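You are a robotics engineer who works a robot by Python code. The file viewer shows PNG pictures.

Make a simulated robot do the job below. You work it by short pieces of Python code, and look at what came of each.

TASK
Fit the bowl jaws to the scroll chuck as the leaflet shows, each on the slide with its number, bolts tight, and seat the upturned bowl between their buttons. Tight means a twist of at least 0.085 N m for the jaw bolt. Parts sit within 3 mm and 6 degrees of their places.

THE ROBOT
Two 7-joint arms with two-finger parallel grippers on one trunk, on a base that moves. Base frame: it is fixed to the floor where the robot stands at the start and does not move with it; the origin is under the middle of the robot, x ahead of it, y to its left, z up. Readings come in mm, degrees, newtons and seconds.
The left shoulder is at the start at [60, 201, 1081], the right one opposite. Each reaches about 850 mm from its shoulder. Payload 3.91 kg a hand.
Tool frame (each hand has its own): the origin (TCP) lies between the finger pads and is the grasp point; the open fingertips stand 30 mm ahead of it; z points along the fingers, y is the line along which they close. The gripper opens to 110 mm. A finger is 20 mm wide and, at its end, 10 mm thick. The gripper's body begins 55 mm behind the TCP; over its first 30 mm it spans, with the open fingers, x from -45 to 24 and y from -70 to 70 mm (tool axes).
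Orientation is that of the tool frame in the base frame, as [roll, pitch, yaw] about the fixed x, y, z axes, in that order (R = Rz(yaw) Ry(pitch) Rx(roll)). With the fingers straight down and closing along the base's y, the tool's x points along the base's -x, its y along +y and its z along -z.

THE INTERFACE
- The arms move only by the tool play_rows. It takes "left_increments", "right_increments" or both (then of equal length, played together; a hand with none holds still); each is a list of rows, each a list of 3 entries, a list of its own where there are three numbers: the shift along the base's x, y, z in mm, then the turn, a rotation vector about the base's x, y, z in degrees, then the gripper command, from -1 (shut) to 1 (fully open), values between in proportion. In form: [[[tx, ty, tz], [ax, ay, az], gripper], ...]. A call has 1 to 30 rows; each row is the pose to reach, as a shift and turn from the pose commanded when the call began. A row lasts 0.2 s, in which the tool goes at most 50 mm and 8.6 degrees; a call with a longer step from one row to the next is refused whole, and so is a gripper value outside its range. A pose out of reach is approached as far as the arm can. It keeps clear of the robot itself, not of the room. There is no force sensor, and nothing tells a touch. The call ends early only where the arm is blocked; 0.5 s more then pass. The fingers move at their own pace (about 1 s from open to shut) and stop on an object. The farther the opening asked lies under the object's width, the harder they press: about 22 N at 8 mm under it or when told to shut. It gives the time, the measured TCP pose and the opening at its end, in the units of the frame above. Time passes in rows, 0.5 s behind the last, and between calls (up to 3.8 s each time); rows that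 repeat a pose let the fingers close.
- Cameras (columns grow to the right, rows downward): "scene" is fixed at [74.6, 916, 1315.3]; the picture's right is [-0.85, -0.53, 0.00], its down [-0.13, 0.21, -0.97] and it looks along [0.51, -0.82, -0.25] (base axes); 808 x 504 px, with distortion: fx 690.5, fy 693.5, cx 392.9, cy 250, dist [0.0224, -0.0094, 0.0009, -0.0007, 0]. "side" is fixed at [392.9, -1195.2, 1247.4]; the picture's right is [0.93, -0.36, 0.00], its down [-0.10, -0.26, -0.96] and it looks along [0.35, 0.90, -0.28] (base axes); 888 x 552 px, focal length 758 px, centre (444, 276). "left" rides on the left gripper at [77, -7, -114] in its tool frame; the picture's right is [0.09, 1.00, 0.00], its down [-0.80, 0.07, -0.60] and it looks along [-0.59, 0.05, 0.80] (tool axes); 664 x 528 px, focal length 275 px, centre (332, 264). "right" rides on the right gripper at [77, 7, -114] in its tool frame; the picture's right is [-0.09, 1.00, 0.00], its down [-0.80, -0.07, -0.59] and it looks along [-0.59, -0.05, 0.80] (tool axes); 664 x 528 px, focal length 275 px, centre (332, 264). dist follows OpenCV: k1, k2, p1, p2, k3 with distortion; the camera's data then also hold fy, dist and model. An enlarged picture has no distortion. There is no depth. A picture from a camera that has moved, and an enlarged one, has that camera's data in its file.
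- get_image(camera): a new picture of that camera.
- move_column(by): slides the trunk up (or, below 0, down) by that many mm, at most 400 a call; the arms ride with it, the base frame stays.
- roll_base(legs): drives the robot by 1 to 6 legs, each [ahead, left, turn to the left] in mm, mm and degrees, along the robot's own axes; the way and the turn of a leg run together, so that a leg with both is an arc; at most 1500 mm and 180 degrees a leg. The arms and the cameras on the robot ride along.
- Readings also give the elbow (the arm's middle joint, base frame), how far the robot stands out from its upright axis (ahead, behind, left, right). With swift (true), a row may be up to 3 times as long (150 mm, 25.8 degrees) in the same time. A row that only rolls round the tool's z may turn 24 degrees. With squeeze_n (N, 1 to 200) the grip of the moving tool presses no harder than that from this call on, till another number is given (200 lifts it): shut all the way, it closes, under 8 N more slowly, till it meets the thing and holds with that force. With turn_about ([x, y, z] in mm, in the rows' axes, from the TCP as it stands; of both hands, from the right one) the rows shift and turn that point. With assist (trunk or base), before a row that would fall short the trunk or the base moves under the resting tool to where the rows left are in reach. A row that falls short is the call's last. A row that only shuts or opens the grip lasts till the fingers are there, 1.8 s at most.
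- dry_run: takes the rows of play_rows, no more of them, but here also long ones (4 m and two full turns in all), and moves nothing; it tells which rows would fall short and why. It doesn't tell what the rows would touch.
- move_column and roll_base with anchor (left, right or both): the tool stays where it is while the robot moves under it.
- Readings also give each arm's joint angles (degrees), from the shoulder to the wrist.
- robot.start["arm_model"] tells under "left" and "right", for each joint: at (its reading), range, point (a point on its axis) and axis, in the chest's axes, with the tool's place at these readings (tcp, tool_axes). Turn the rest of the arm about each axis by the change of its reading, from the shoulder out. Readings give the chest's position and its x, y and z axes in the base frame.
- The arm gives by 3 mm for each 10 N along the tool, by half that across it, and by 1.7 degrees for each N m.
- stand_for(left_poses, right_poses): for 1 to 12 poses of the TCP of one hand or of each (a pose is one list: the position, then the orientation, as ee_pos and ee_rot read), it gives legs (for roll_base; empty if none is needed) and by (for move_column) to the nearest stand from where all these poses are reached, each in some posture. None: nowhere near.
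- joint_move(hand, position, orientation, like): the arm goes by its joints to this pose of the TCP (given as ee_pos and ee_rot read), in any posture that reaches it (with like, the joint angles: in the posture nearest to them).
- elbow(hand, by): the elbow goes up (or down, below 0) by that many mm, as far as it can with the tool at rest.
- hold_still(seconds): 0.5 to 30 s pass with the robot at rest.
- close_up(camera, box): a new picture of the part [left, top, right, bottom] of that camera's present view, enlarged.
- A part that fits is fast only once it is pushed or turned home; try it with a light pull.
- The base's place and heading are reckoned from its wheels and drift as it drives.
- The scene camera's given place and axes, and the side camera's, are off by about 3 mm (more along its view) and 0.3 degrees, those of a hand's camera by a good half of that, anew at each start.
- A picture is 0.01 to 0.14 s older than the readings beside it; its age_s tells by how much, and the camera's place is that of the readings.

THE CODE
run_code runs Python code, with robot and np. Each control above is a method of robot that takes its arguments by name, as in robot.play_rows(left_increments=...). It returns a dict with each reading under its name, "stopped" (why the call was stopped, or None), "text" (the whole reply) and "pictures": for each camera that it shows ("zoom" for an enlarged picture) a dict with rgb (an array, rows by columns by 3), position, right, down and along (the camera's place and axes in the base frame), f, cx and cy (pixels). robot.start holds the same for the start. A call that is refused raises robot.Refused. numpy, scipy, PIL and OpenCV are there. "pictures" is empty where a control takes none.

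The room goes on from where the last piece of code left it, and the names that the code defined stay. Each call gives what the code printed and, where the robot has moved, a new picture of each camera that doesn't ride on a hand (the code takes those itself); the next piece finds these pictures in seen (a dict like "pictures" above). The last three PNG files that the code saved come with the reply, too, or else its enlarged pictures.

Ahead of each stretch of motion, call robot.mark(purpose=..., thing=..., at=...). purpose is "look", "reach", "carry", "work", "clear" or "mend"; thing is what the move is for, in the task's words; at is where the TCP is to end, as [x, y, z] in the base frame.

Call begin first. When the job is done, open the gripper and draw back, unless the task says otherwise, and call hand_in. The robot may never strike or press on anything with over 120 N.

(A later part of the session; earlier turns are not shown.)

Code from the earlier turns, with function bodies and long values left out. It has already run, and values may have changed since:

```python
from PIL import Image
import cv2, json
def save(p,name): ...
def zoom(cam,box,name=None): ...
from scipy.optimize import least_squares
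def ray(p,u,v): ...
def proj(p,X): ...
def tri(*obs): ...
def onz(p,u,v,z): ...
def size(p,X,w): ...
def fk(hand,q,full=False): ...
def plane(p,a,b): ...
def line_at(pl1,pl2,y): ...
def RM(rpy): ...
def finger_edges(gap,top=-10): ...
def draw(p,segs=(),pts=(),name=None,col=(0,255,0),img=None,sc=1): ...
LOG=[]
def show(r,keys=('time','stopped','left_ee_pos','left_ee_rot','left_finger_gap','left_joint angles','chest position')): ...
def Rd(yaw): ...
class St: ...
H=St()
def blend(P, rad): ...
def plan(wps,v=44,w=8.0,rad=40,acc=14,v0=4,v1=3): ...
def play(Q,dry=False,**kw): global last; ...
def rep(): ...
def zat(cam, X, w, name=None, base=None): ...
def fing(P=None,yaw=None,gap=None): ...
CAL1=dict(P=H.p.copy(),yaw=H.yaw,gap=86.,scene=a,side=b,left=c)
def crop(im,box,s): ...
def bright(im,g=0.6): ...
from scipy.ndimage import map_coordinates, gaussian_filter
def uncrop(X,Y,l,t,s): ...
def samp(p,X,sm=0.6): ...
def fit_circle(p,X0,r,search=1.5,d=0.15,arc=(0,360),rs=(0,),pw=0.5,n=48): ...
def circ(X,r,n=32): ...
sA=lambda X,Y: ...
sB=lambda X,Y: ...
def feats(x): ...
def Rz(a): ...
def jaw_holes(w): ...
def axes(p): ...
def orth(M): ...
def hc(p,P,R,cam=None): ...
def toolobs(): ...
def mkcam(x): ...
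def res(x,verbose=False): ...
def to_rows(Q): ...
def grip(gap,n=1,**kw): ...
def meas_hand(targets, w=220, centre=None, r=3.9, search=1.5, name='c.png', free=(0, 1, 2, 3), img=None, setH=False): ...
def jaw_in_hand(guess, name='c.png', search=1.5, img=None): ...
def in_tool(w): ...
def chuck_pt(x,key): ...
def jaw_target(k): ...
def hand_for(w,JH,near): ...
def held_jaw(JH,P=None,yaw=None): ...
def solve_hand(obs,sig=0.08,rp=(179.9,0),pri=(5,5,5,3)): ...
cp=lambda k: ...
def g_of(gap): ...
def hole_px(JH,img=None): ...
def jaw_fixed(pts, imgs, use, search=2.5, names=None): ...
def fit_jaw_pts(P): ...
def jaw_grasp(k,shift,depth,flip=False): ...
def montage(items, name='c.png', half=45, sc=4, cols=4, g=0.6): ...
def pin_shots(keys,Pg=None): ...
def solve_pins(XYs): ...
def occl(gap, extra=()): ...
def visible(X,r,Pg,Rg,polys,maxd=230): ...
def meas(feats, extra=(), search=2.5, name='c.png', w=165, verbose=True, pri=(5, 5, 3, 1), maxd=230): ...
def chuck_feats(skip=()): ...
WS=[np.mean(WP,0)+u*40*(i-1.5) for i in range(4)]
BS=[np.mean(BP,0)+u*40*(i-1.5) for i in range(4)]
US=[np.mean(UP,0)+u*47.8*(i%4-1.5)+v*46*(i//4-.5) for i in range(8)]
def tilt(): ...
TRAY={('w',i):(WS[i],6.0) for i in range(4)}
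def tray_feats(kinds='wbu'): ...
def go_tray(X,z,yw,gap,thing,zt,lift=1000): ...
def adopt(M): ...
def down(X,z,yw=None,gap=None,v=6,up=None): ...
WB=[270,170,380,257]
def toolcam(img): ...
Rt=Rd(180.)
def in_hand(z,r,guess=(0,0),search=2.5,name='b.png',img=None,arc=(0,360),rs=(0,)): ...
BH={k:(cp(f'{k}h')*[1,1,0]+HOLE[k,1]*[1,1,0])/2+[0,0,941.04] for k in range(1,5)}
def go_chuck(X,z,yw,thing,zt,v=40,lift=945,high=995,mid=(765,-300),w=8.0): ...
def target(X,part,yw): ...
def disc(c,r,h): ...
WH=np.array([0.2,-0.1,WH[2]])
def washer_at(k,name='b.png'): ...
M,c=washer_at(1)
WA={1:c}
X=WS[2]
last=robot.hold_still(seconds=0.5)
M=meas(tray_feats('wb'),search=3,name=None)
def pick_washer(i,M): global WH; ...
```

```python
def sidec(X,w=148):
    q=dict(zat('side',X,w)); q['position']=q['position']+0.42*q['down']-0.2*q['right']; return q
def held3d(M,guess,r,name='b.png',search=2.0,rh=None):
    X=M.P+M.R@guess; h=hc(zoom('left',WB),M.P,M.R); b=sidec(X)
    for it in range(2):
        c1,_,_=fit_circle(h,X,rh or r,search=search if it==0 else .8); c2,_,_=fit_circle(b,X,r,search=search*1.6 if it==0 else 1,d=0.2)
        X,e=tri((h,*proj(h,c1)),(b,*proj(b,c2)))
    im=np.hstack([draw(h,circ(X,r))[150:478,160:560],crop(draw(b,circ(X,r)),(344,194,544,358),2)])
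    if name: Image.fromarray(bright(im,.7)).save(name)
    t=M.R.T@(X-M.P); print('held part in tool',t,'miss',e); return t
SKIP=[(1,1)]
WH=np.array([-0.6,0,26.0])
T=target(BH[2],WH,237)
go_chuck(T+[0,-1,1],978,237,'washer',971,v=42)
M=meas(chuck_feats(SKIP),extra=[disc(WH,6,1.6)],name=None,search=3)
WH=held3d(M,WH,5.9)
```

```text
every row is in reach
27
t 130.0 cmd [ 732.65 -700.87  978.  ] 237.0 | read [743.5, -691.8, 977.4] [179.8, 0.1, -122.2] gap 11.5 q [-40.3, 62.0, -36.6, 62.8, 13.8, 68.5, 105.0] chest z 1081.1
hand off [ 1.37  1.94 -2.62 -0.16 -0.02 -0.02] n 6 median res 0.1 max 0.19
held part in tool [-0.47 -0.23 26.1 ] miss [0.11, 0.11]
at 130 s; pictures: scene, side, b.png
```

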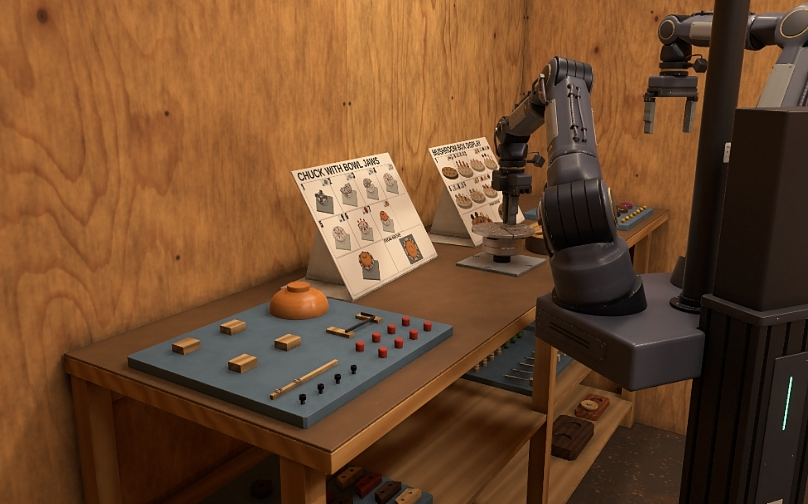

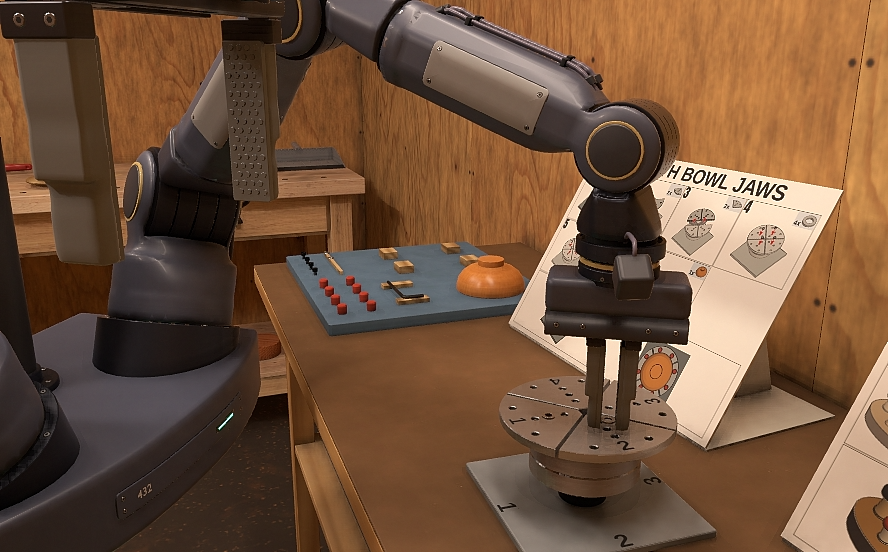

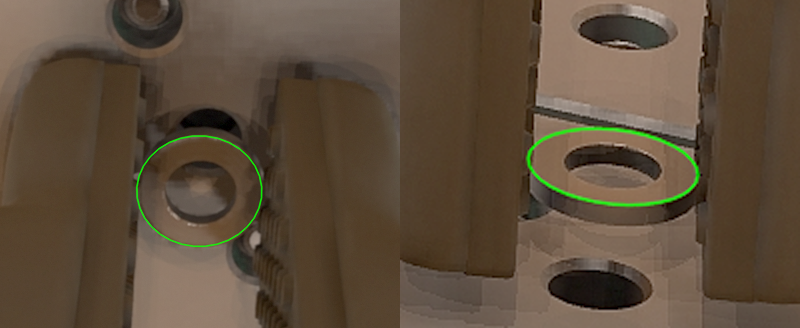

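```python
def put_washer(k,M):
    adopt(M); T=target(BH[k],WH,H.yaw)
    play(down(T,971.2))
    for n in range(2):
        M=meas(chuck_feats(SKIP),extra=[disc(WH,6,1.6)],name=None,search=1.8); e=M.P+M.R@WH-BH[k]; print('washer off',e,'tcp z',M.P[2])
        if n==1 or (np.linalg.norm(e[:2])<0.8 and M.P[2]<972): break
        adopt(M); play([[H.p[0]-e[0],H.p[1]-e[1],971.1,H.yaw,0]])
    robot.mark(purpose='clear',thing='washer',at=[float(T[0]),float(T[1]),1000])
    grip(20); rep(); SKIP.append((k,1))
    M,WA[k]=washer_at(k); adopt(M)
put_washer(2,M)
```

```text
hand off [ 0.08  0.17  0.09 -0.02 -0.02 -0.02] n 6 median res 0.11 max 0.19
washer off [0.01 0.25 4.15] tcp z 971.2920805122336
t 131.5 cmd [ 732.53 -699.64  971.2 ] 236.84 | read [741.2, -692.5, 972.4] [179.7, 0.1, -122.2] gap 20.6 q [-40.4, 62.3, -36.5, 63.1, 13.9, 68.1, 105.1] chest z 1081.1
washer 2 off: inner [0.36 0.03 0.  ] outer [0.36 0.   0.  ] side cam [ 0.62 -0.31  0.  ]
at 132 s; pictures: scene, side, b.png
```

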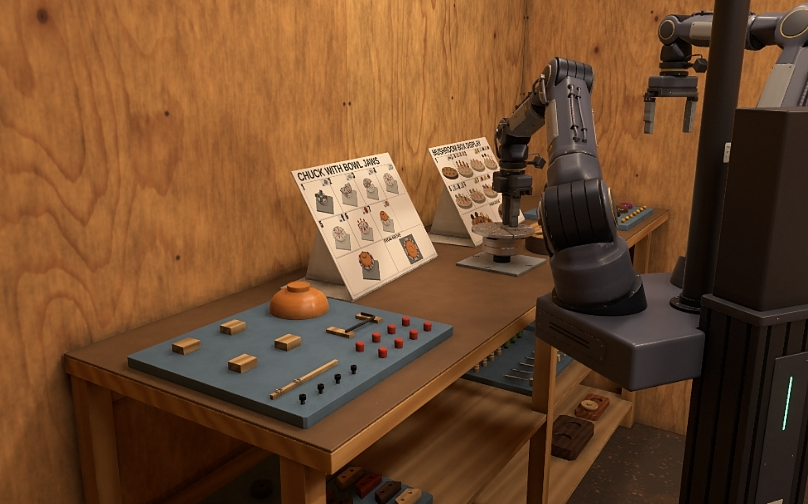

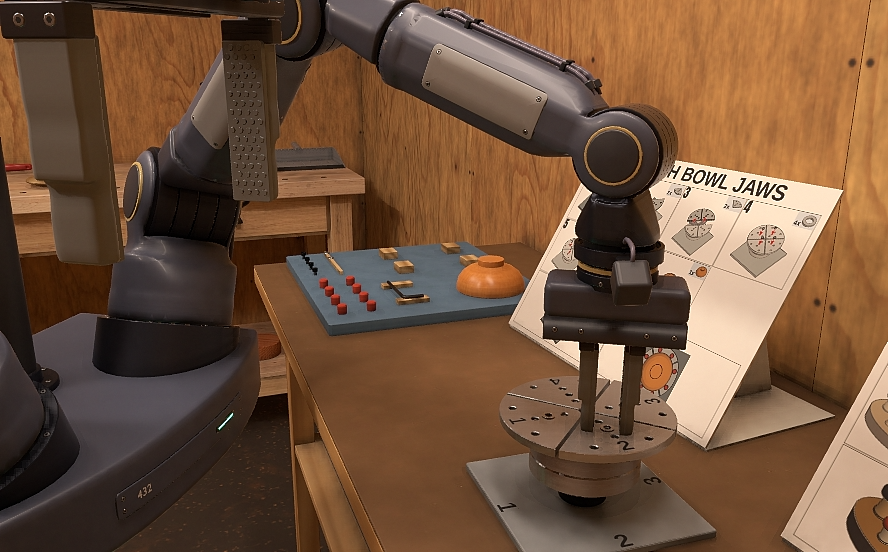

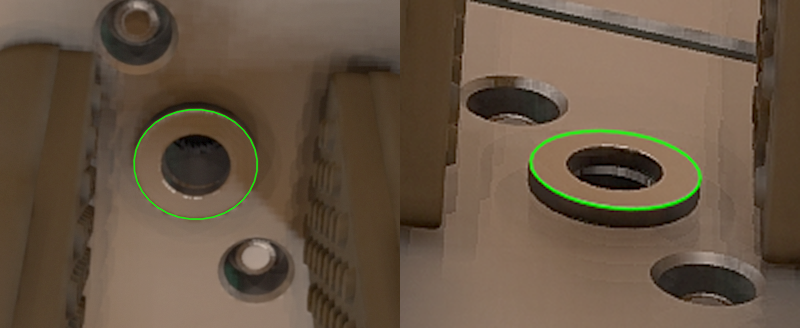

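```python
BIAS=np.array([0.5,2.0,-1.9])
H.p=H.p-BIAS
go_tray(WS[1],912,268.65,22,'washer',903)
M=meas(tray_feats('wb'),search=3)
assert len(M.err)>=3 and np.abs(M.x[:3]).max()<3
pick_washer(1,M)
```

```text
every row is in reach
26
t 137.7 cmd [695.89 188.96 912.  ] 268.65 | read [693.5, 198.4, 910.9] [179.7, 0.0, -90.2] gap 21.4 q [64.8, 37.8, -48.4, 75.0, 36.1, 60.7, 8.9] chest z 1082.1
hand off [ 0.24  0.03 -1.3   0.23 -0.02  0.01] n 5 median res 0.04 max 0.15
hand off [ 0.11 -0.06  1.05  0.25 -0.02  0.01] n 5 median res 0.03 max 0.17
t 140.0 cmd [695.89 188.96 903.  ] 268.9 | read [692.6, 198.3, 902.7] [179.4, 0.0, -90.2] gap 11.5 q [65.2, 38.7, -48.0, 74.9, 36.4, 60.1, 8.7] chest z 1082.1
hand off [-0.18  0.68 -0.22  0.07  0.    0.02] n 3 median res 0.06 max 0.08
in hand [-0.12 -0.03 26.53]
at 140 s; pictures: scene, side, c.png, b.png, a.png
```

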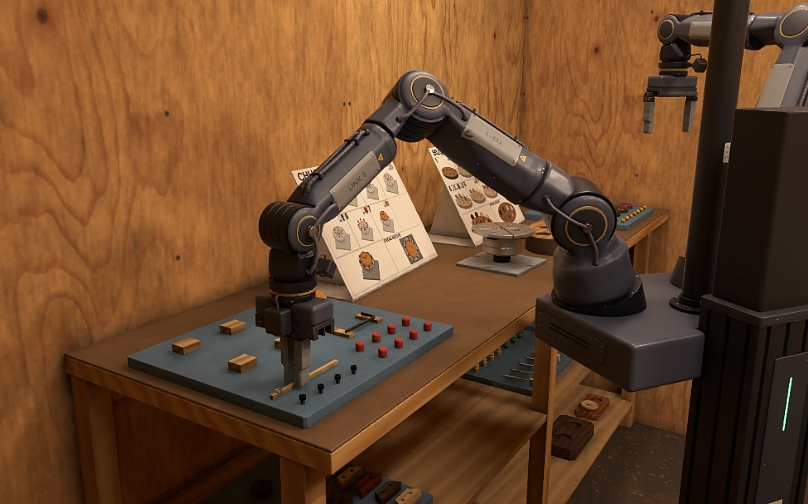

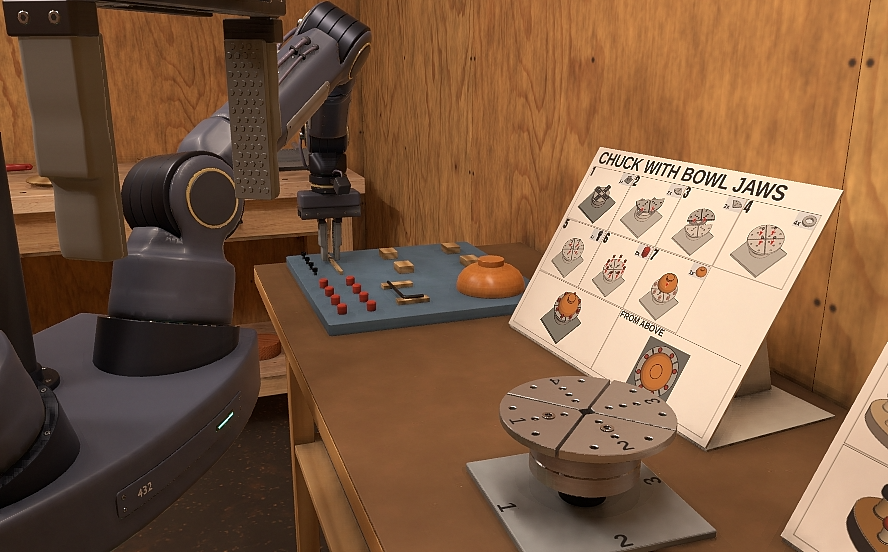

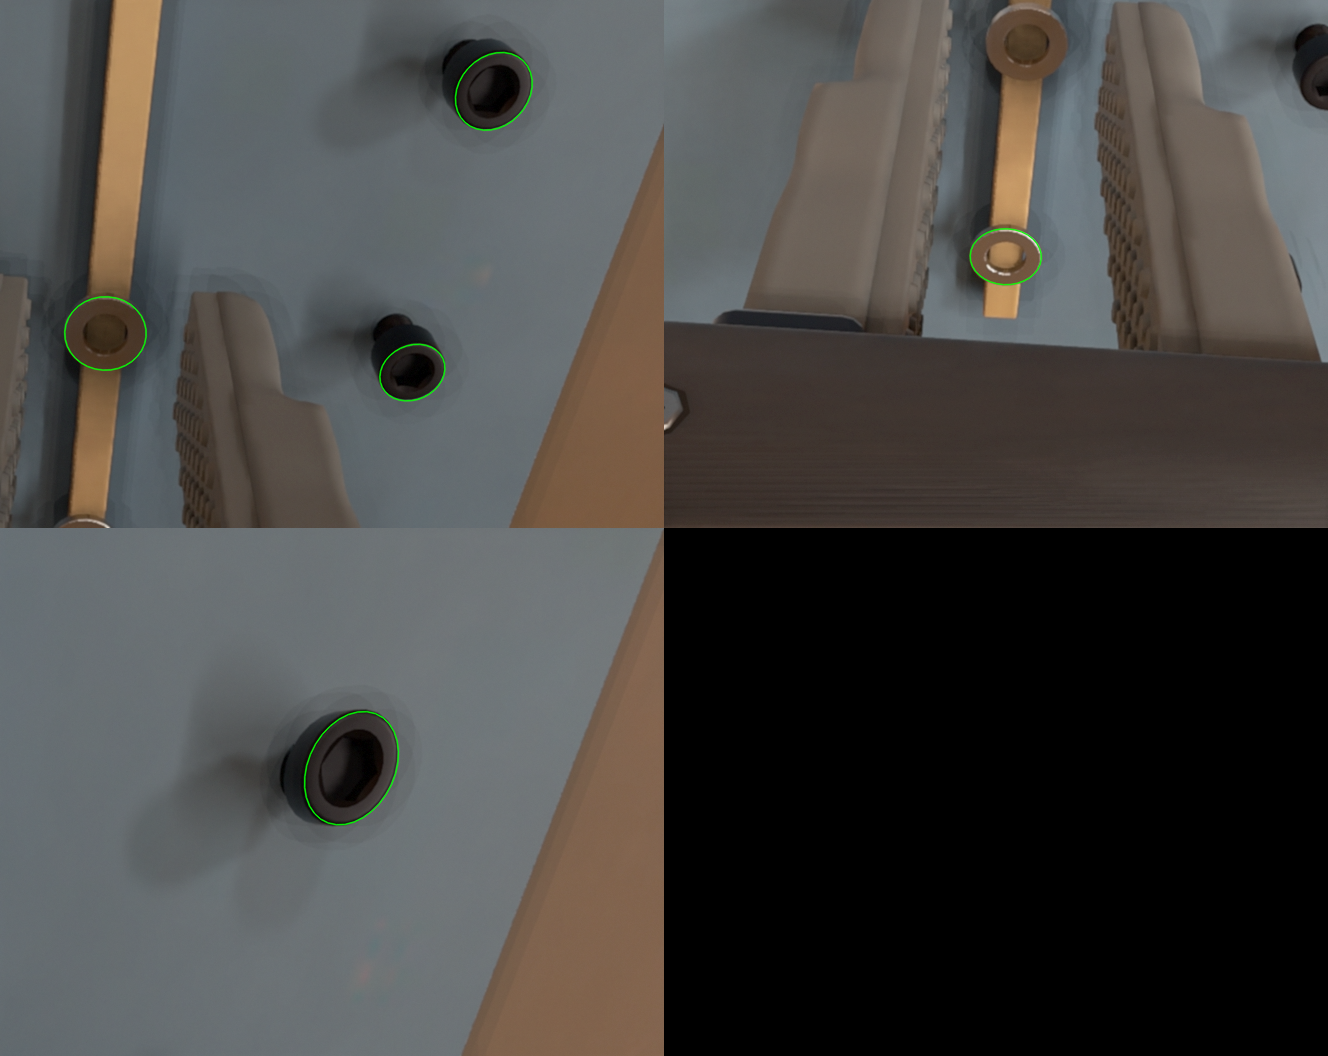

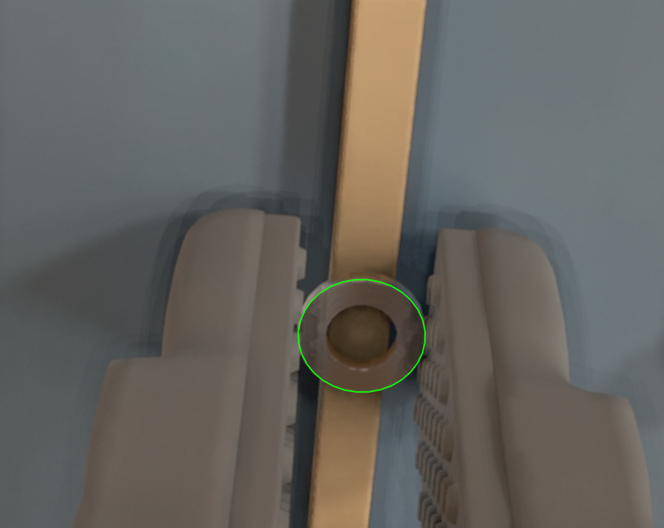

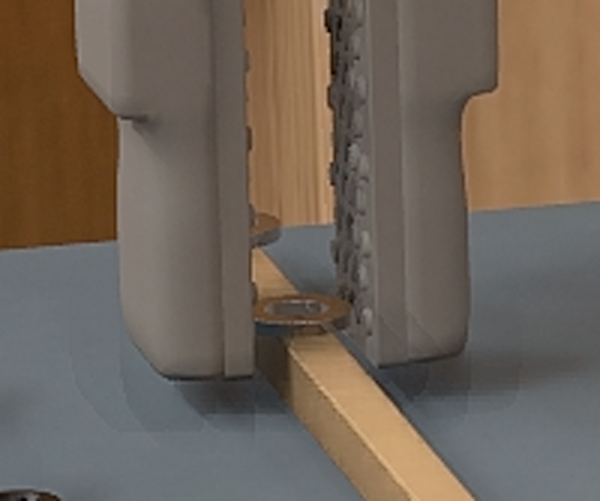

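```python
BIAS=np.array([0.5,2.0,-1.2])
def carry_washer(k):
    global WH
    H.p=H.p+BIAS
    T=target(BH[k],WH,237)
    go_chuck(T,978,237,'washer',971,v=42)
    assert last['left_finger_gap']>10
    M=meas(chuck_feats(SKIP),extra=[disc(WH,6,1.6)],name=None,search=3)
    W2=held3d(M,WH,5.9,name='a.png')
    assert np.linalg.norm(W2-WH)<1.5 and len(M.err)>=5
    WH=W2; put_washer(k,M)
carry_washer(3)
```

```text
every row is in reach
27
t 146.5 cmd [ 771.28 -666.26  978.  ] 237.0 | read [779.2, -659.2, 978.3] [179.7, 0.0, -122.4] gap 11.5 q [-36.2, 59.7, -37.2, 63.8, 13.2, 68.4, 99.9] chest z 1081.0
hand off [-1.68 -0.9  -0.65 -0.43 -0.06 -0.06] n 13 median res 0.12 max 0.28
held part in tool [ 0.27 -0.38 25.76] miss [0.36, 0.36]
hand off [ 0.42  0.38  0.35  0.02 -0.04 -0.  ] n 13 median res 0.13 max 0.26
washer off [0.23 0.42 4.75] tcp z 971.5504578840635
t 148.1 cmd [ 771.21 -665.75  971.2 ] 236.57 | read [781.1, -657.9, 970.7] [179.6, -0.2, -122.4] gap 20.4 q [-35.6, 60.1, -37.1, 63.9, 13.3, 67.9, 99.6] chest z 1081.0
washer 3 off: inner [0.54 0.39 0.  ] outer [0.51 0.33 0.  ] side cam [0.89 0.14 0.  ]
at 148 s; pictures: scene, side, a.png, b.png
```

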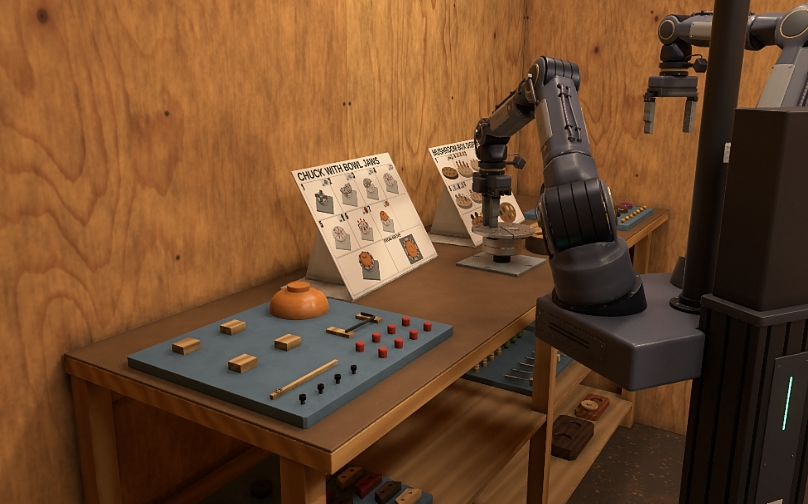

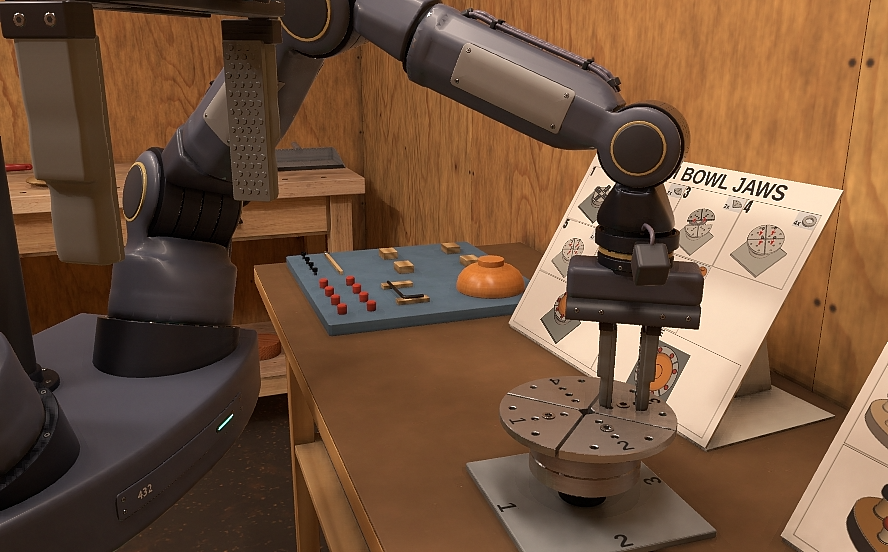

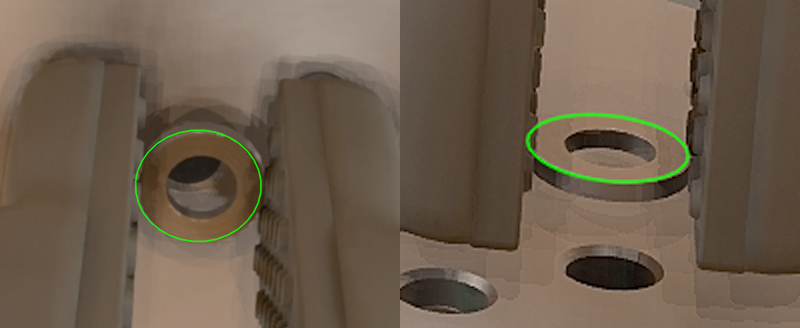

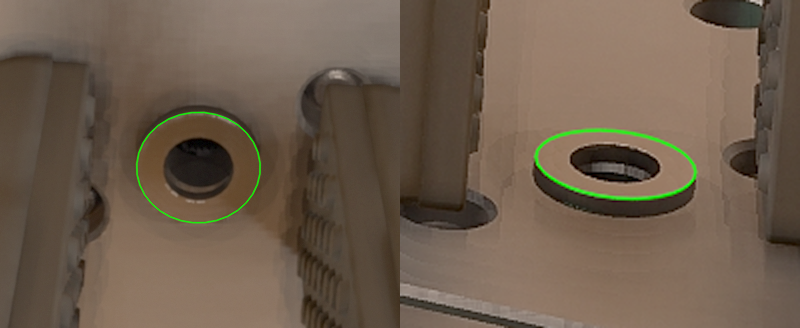

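```python
BIAS=np.array([0.0,1.6,-1.3])
H.p=H.p-BIAS
go_tray(WS[0],912,268.65,22,'washer',903)
M=meas(tray_feats('wb'),search=3,name=None)
assert len(M.err)>=3 and np.abs(M.x[:3]).max()<3
pick_washer(0,M)
```

```text
every row is in reach
26
t 154.3 cmd [696.84 228.95 912.  ] 268.65 | read [694.1, 236.7, 911.1] [179.9, -0.2, -90.5] gap 21.4 q [71.7, 42.3, -46.8, 64.0, 37.8, 66.5, 8.8] chest z 1080.7
hand off [ 1.32  0.21 -0.72  0.09 -0.01  0.03] n 4 median res 0.07 max 0.15
hand off [-0.81 -0.16  0.2   0.12 -0.02  0.02] n 4 median res 0.08 max 0.13
t 156.7 cmd [696.02 228.79 903.2 ] 268.77 | read [693.2, 236.6, 903.7] [179.5, -0.2, -90.4] gap 11.6 q [71.9, 43.0, -46.5, 64.4, 37.9, 65.8, 8.6] chest z 1080.7
hand off [ 0.57 -0.3   0.18  0.01 -0.    0.02] n 3 median res 0.06 max 0.08
in hand [-0.78 -0.   27.13]
at 157 s; pictures: scene, side, b.png, a.png
```

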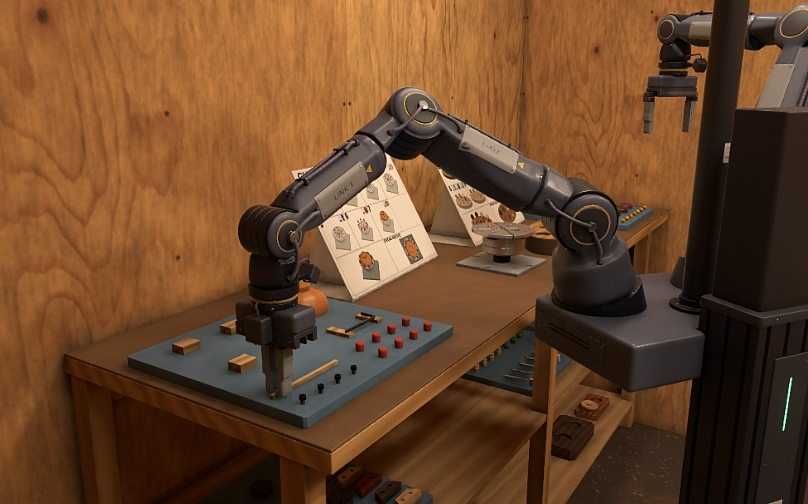

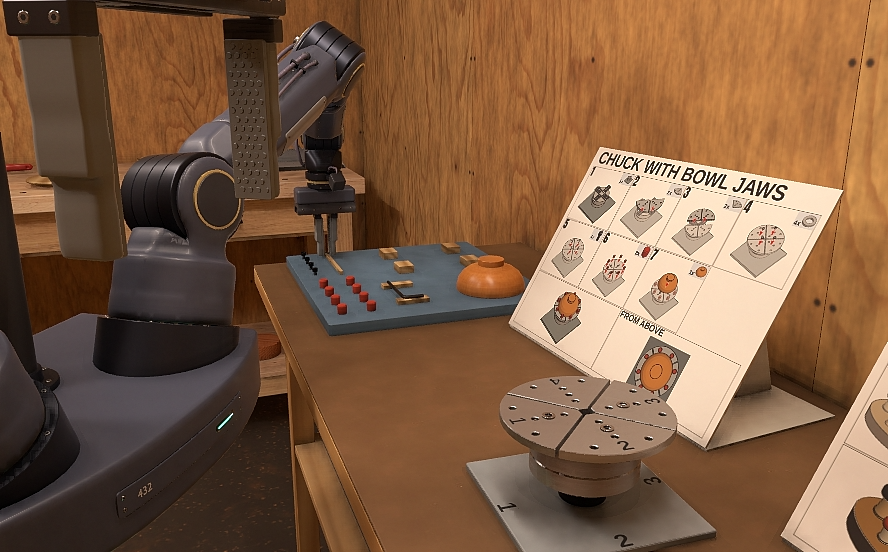

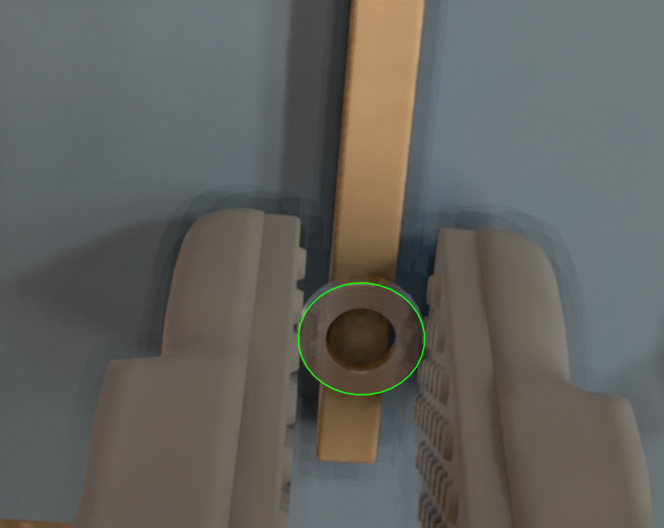

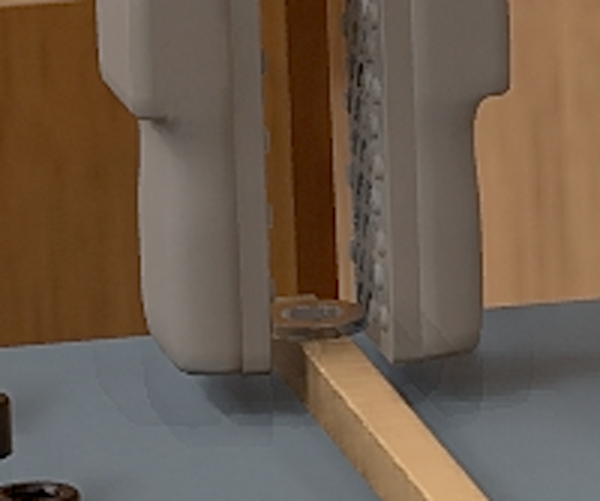

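```python
WH=WH+[0.3,0,-0.5]
carry_washer(4)
```

```text
every row is in reach
27
t 163.1 cmd [ 737.56 -628.39  978.  ] 237.0 | read [745.2, -622.4, 979.5] [179.9, 0.1, -122.4] gap 11.5 q [-40.4, 52.1, -36.8, 78.7, 10.1, 61.3, 100.9] chest z 1081.5
hand off [-0.42 -0.97  0.26 -0.24 -0.03 -0.  ] n 11 median res 0.1 max 0.24
held part in tool [-0.37 -0.06 26.25] miss [0.04, 0.04]
hand off [-0.01  0.71 -0.22  0.   -0.03 -0.  ] n 11 median res 0.09 max 0.27
washer off [-0.06  0.78  3.69] tcp z 970.9846468329796
t 164.8 cmd [ 737.57 -628.27  971.2 ] 236.76 | read [744.1, -619.4, 971.9] [179.9, 0.1, -122.4] gap 20.4 q [-40.1, 52.4, -36.7, 79.6, 10.2, 60.0, 100.6] chest z 1081.5
washer 4 off: inner [-0.63  0.78  0.  ] outer [-0.63  0.75  0.  ] side cam [-0.58  0.71  0.  ]
at 165 s; pictures: scene, side, a.png, b.png
```

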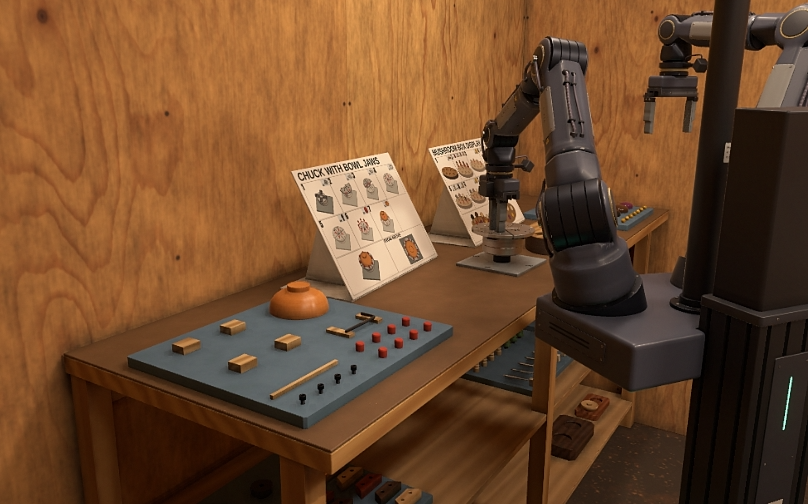

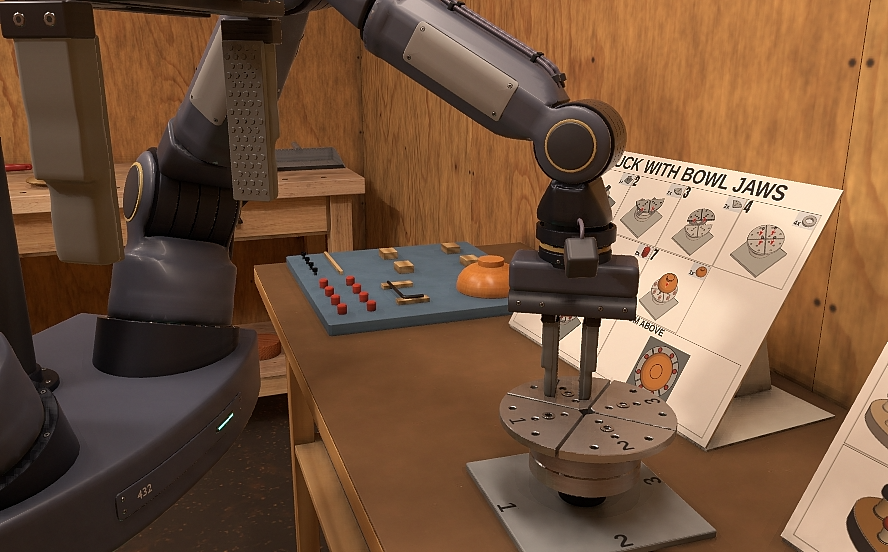

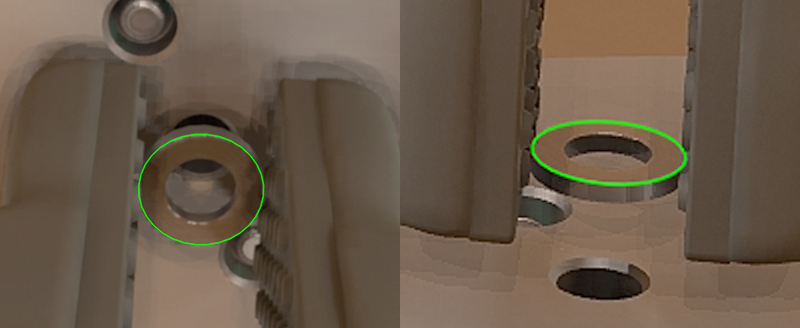

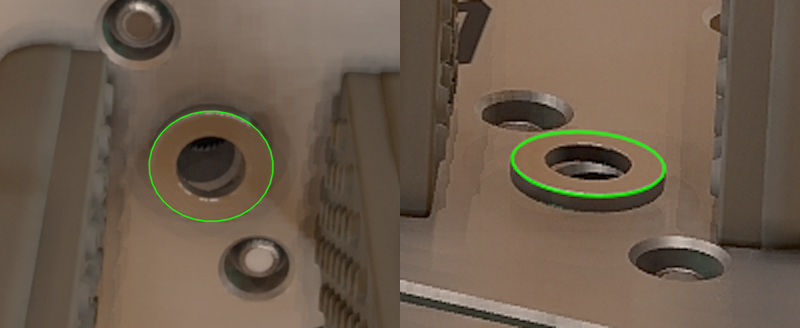

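```python
print(robot.dry_run(left_increments=[[[0,0,5],[0,0,a],-0.6] for a in (20,40,60,65,70,75,80,90)])['text'])
print(robot.dry_run(left_increments=[[[0,0,0],[0,0,-a],-0.6] for a in list(range(24,265,24))+[270,280,290,300]])['text'])
H.p=H.p-BIAS
go_tray(BS[3],917,268.65,20,'jaw bolt',904)
M=meas(tray_feats('bu'),search=3); print(M.err)
a=zat('scene',BS[3],135); Image.fromarray(bright(crop(a['rgb'],(304,150,504,330),4),.6)).save('a.png')
```

```text
every row is in reach
every row is in reach
every row is in reach
23
t 170.5 cmd [649.01 109.82 917.  ] 268.65 | read [647.5, 117.0, 916.7] [179.7, -0.1, -90.2] gap 20.4 q [51.3, 26.5, -55.8, 98.5, 33.7, 49.7, 5.0] chest z 1081.0
hand off [ 0.48  0.57 -1.03  0.99  0.01 -0.01] n 4 median res 0.27 max 0.6
{('b', 2): array([ 0.02, -0.04]), ('b', 3): array([0.51, 0.33]), ('u', 0): array([ 0.01, -0.11]), ('u', 4): array([-0.43, -0.01])}
at 170 s; pictures: scene, side, c.png, a.png
```

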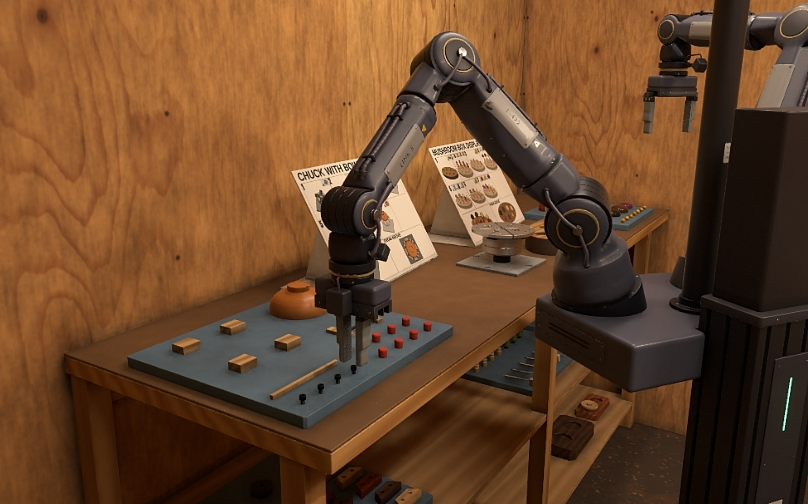

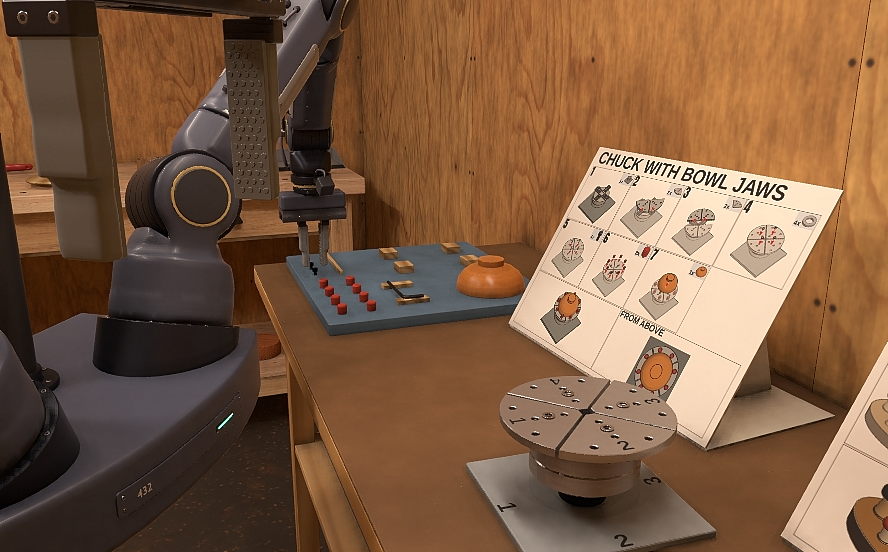

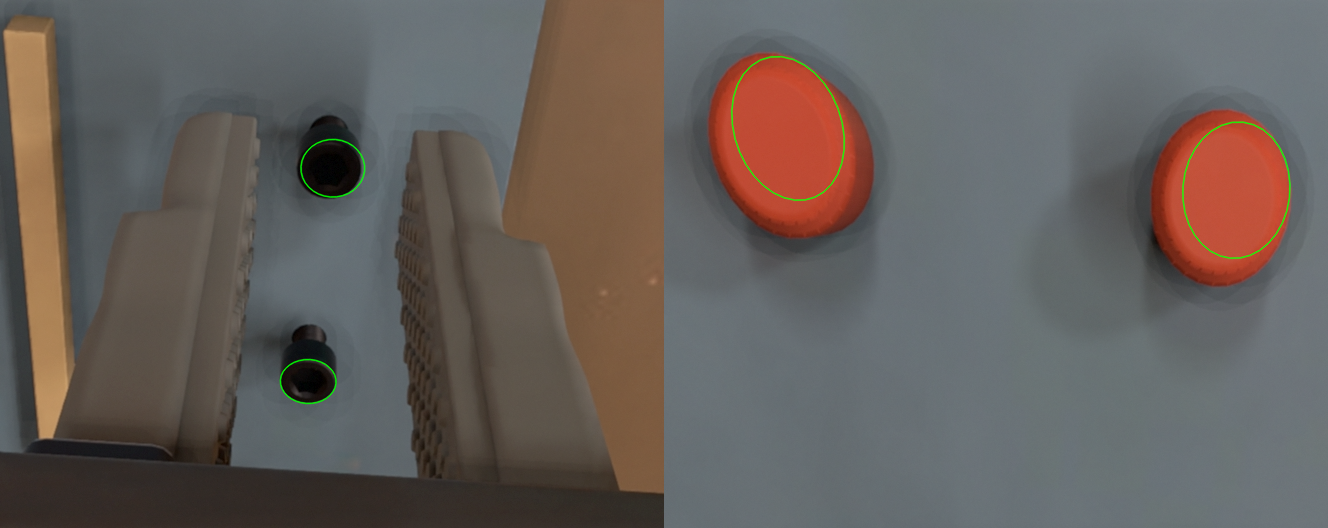

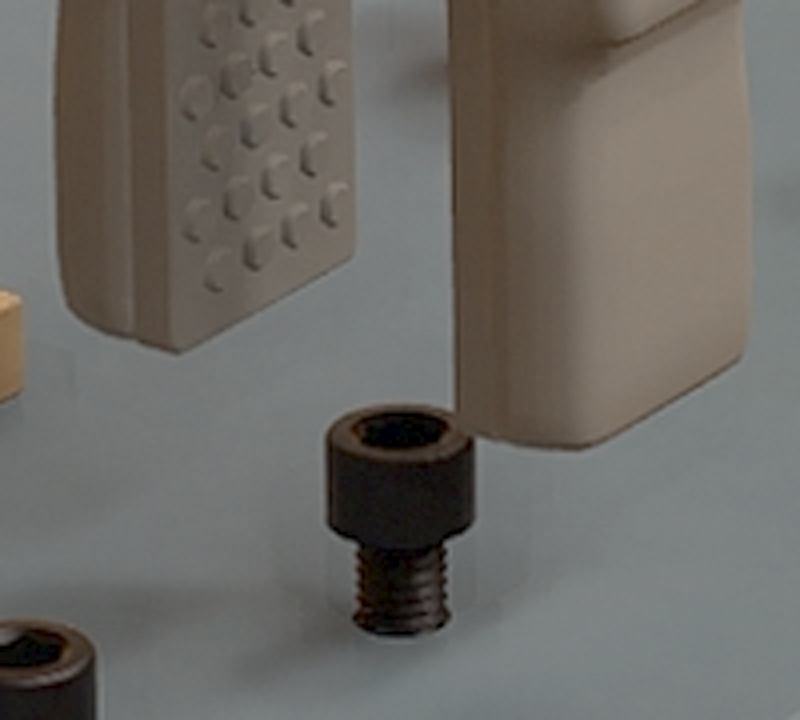

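```python
SHAPE={'b':[(4.4,0),(4.95,-0.55),(4.95,-6.0)],'u':[(5.2,0),(6.6,-1.0),(7.4,-2.6),(7.4,-13.6)]}
def colour(kind,I):
    if kind=='u': return np.clip((I[...,0]-I[...,1]*1.0-I[...,2]*0.6)/(I.sum(-1)+20)*8+0.0,-1,1)
    return -np.log(I.sum(-1)+25)
def hull_px(p,X,kind,R=None):
    th=np.linspace(0,2*np.pi,72,endpoint=False)
    P=np.vstack([np.stack([r*np.cos(th),r*np.sin(th),0*th+z],1) for r,z in SHAPE[kind]])
    if R is not None: P=P@R.T
    h=cv2.convexHull(proj(p,P+X).astype(np.float32))[:,0].astype(float)
    h=np.vstack([h,h[:1]]); s=np.concatenate([[0],np.cumsum(np.linalg.norm(np.diff(h,axis=0),axis=1))])
    t=np.linspace(0,s[-1],64,endpoint=False); pt=np.stack([np.interp(t,s,h[:,k]) for k in(0,1)],1)
    tg=np.roll(pt,-1,0)-np.roll(pt,1,0); n=np.stack([tg[:,1],-tg[:,0]],1); n/=np.linalg.norm(n,axis=1)[:,None]
    if ((pt-pt.mean(0))*n).sum()<0: n=-n
    return pt,n
def fit_sil(p,X,kind,search=2.5,keep=None):
    key='_c'+kind
    if key not in p: p[key]=gaussian_filter(colour(kind,gaussian_filter(p['rgb'].astype(float),(0.7,0.7,0))),0.5)
    C=p[key]; pt,n=hull_px(p,X,kind); k=p['f']/((X-p['position'])@p['along']); d=max(0.22*k,1.2); c=np.zeros(2)
    if keep is not None: m=keep(n); pt,n=pt[m],n[m]
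    for step,rg in((0.15*k,search*k),(0.025*k,0.2*k)):
        g=np.arange(-rg,rg+1e-9,step); G=np.stack(np.meshgrid(g,g,indexing='ij'),-1).reshape(-1,2)+c
        f=lambda o:map_coordinates(C,[(G[:,None,1]+pt[:,1]+o*n[:,1]).ravel(),(G[:,None,0]+pt[:,0]+o*n[:,0]).ravel()],order=1,mode='nearest').reshape(len(G),-1)
        s=np.clip(f(-d)-f(d),-0.3,1.5).mean(1); c=G[s.argmax()]
    return onz(p,*(proj(p,X)+c),X[2]),s.max()
def sil_draw(p,X,kind,im=None):
    im=np.ascontiguousarray(p['rgb'].copy()) if im is None else im
    cv2.polylines(im,[(hull_px(p,X,kind)[0]*16).round().astype(np.int32)],True,(0,255,0),1,cv2.LINE_AA,4); return im
def meas(feats,extra=(),search=2.5,name='c.png',w=165,verbose=True,pri=(5,5,2,0.5),maxd=230,margin=20):
    rp=tilt(); Rg=RM([*rp,H.yaw]); polys=occl(last['left_finger_gap'],extra); base=hc(CAL1['full'],H.p,Rg)
    F=[f for f in feats if visible(np.array(f[0]),f[1]*(0.6 if f[2][0] in('b','u') else 1),H.p,Rg,polys,maxd)]
    kind=lambda i:F[i][2][0] if F[i][2][0] in('b','u') else None
    uv=np.array([proj(base,f[0]) for f in F]).reshape(-1,2); h=w*528/664; left=list(range(len(F))); shots=[]
    mg=[26 if kind(i) else 16 for i in left]
    while left:
        best=None
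        for l in np.arange(0,664-w+1,8):
            for t in np.arange(0,528-h,8):
                ins=[i for i in left if l+mg[i]<uv[i,0]<l+w-mg[i] and t+mg[i]<uv[i,1]<t+h-mg[i]]
                if ins:
                    sc_=len(ins)-1e-3*np.linalg.norm(uv[ins].mean(0)-[l+w/2,t+h/2])
                    if best is None or sc_>best[0]: best=(sc_,l,t,ins)
        if best is None: break
        _,l,t,ins=best; shots.append((zoom('left',[int(l),int(t),int(l+w),int(round(t+h))]),ins)); left=[i for i in left if i not in ins]
    x=np.zeros(6)
    for it in range(2):
        obs=[]
        for im,ins in shots:
            q=hc(im,H.p+x[:3],RM([rp[0]+x[4],rp[1]+x[5],H.yaw+x[3]]))
            for i in ins:
                sr=search if it==0 else 0.9
                cc=fit_sil(q,F[i][0],kind(i),sr)[0] if kind(i) else fit_circle(q,F[i][0],F[i][1],search=sr,n=40)[0]
                obs.append((im,proj(q,cc),i))
        def res(x):
            R=RM([rp[0]+x[4],rp[1]+x[5],H.yaw+x[3]])
            e=np.concatenate([(proj(hc(im,H.p+x[:3],R),F[i][0])-u)/im['f']*165/0.15 for im,u,i in obs])
            return np.concatenate([np.sign(e)*np.sqrt(np.log1p(e*e/2)*2 if it else 2*(np.sqrt(1+e*e)-1)),x[:4]/np.array(pri),x[4:]/0.12])
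        x=least_squares(res,x).x
    M=St(); M.x=x; M.P=H.p+x[:3]; M.yaw=H.yaw+x[3]; M.R=RM([rp[0]+x[4],rp[1]+x[5],M.yaw])
    M.seen={F[i][2]:onz(hc(im,M.P,M.R),*u,F[i][0][2]) for im,u,i in obs}; M.err={F[i][2]:(M.seen[F[i][2]]-F[i][0])[:2] for im,u,i in obs}
    e=np.array(list(M.err.values()))
    if verbose: print('hand off',x,'n',len(obs),'median res',np.median(np.linalg.norm(e,axis=1)).round(2),'max',np.linalg.norm(e,axis=1).max().round(2))
    if name:
        T=[]
        for im,ins in shots[:4]:
            q=hc(im,M.P,M.R); I=draw(q,[e for i in ins if not kind(i) for e in circ(F[i][0],F[i][1])])
            for i in ins:
                if kind(i): sil_draw(q,F[i][0],kind(i),I)
            T.append(I)
        if len(T)>2:
            while len(T)<4: T.append(np.zeros_like(T[0]))
            T=np.vstack([np.hstack(T[:2]),np.hstack(T[2:])])
        else: T=np.hstack(T)
        Image.fromarray(bright(T,.7)).save(name)
    return M
M=meas(tray_feats('bu'),search=3); print(M.err)
a=zat('scene',US[0],135); I=sil_draw(a,US[0],'u'); sil_draw(a,US[4],'u',I); sil_draw(a,US[1],'u',I); Image.fromarray(bright(crop(I,(240,140,540,330),4),.7)).save('a.png')
```

```text
hand off [-0.02 -0.26 -0.12  0.3  -0.01  0.02] n 4 median res 0.11 max 0.49
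{('b', 2): array([-0.05,  0.01]), ('b', 3): array([ 0.1 , -0.08]), ('u', 0): array([-0.08,  0.01]), ('u', 4): array([0.49, 0.04])}
at 170 s; pictures: c.png, a.png
```

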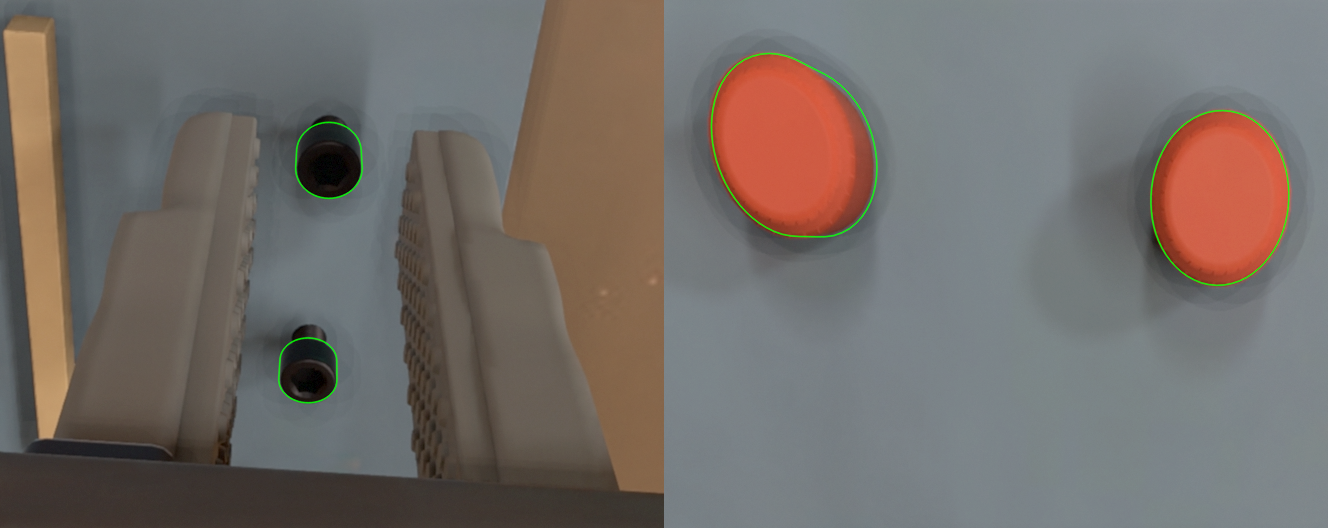

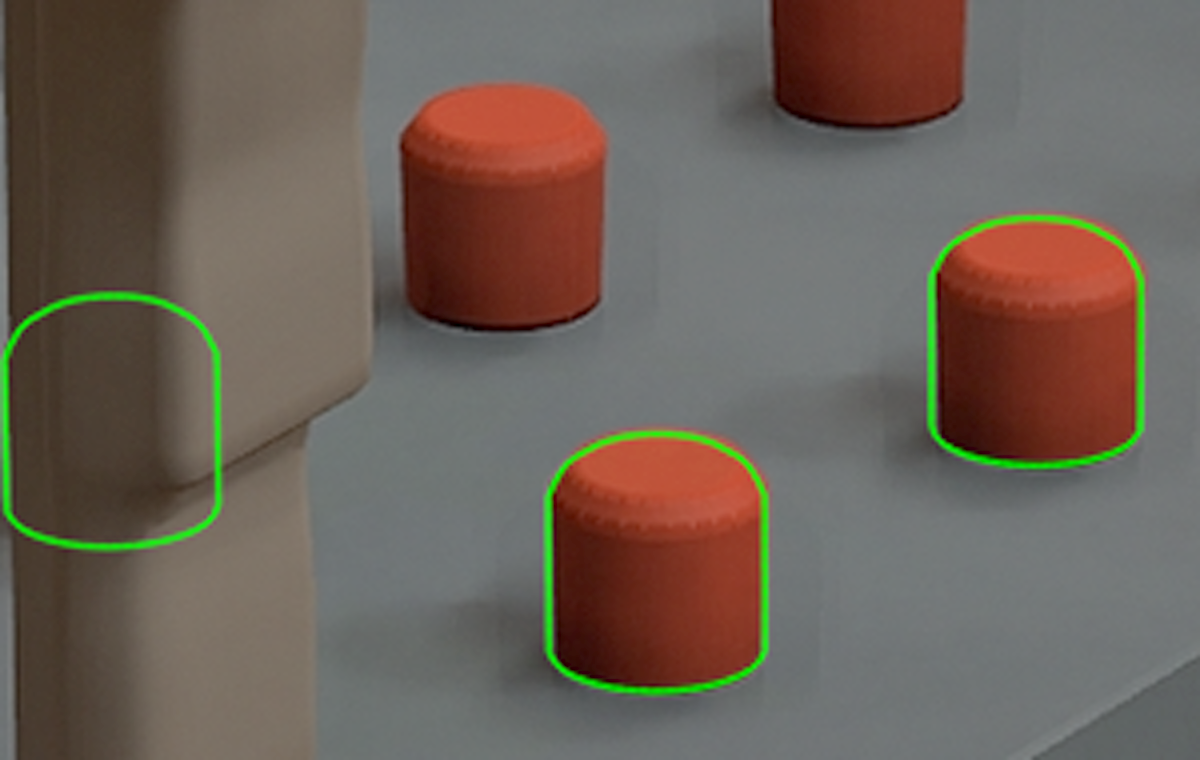

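```python
SHAPE['u']=[(5.9,0),(7.4,-2.0),(7.05,-13.6)]
def pick_bolt(i,M):
    global BHD
    adopt(M); X=BS[i]
    play(down(X,904.8,268.65))
    M=meas(tray_feats('bu'),search=1.8,name=None); adopt(M)
    e=X-H.p
    if np.linalg.norm(e[:2])>0.7 or abs(H.p[2]-904.8)>0.9: rows=[[X[0],X[1],904.8,H.yaw,H.gap],[X[0],X[1],904.8,H.yaw,0]]
    else: rows=[[*H.p,H.yaw,0]]
    play(rows,squeeze_n=200); rep(); del TRAY['b',i]
    img=zoom('left',WB); q=toolcam(img); z=H.p[2]-X[2]
    c,s_=fit_sil(q,Rt@[0,0,z],'b',2.0,keep=lambda n:np.abs(n[:,0])<0.85); BHD=Rt.T@c; print('in hand',BHD)
    Image.fromarray(bright(sil_draw(q,c,'b'),.55)).save('b.png')
M=meas(tray_feats('bu'),search=2,name=None)
pick_bolt(3,M)
b=zat('side',BS[3]+[0,0,3],148); Image.fromarray(bright(crop(b['rgb'],(343,193,543,360),4),.6)).save('a.png')
```

```text
hand off [-0.02 -0.29 -0.07  0.26 -0.01  0.02] n 4 median res 0.09 max 0.12
hand off [ 0.88  0.47 -0.58  0.27 -0.02  0.03] n 4 median res 0.09 max 0.13
t 172.2 cmd [649.01 109.82 904.8 ] 268.92 | read [646.1, 117.3, 905.1] [179.6, -0.1, -90.7] gap 9.2 q [52.9, 28.0, -54.2, 98.7, 35.2, 48.3, 3.4] chest z 1081.0
in hand [ 0.28 -0.07 23.82]
at 172 s; pictures: scene, side, b.png, a.png
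```

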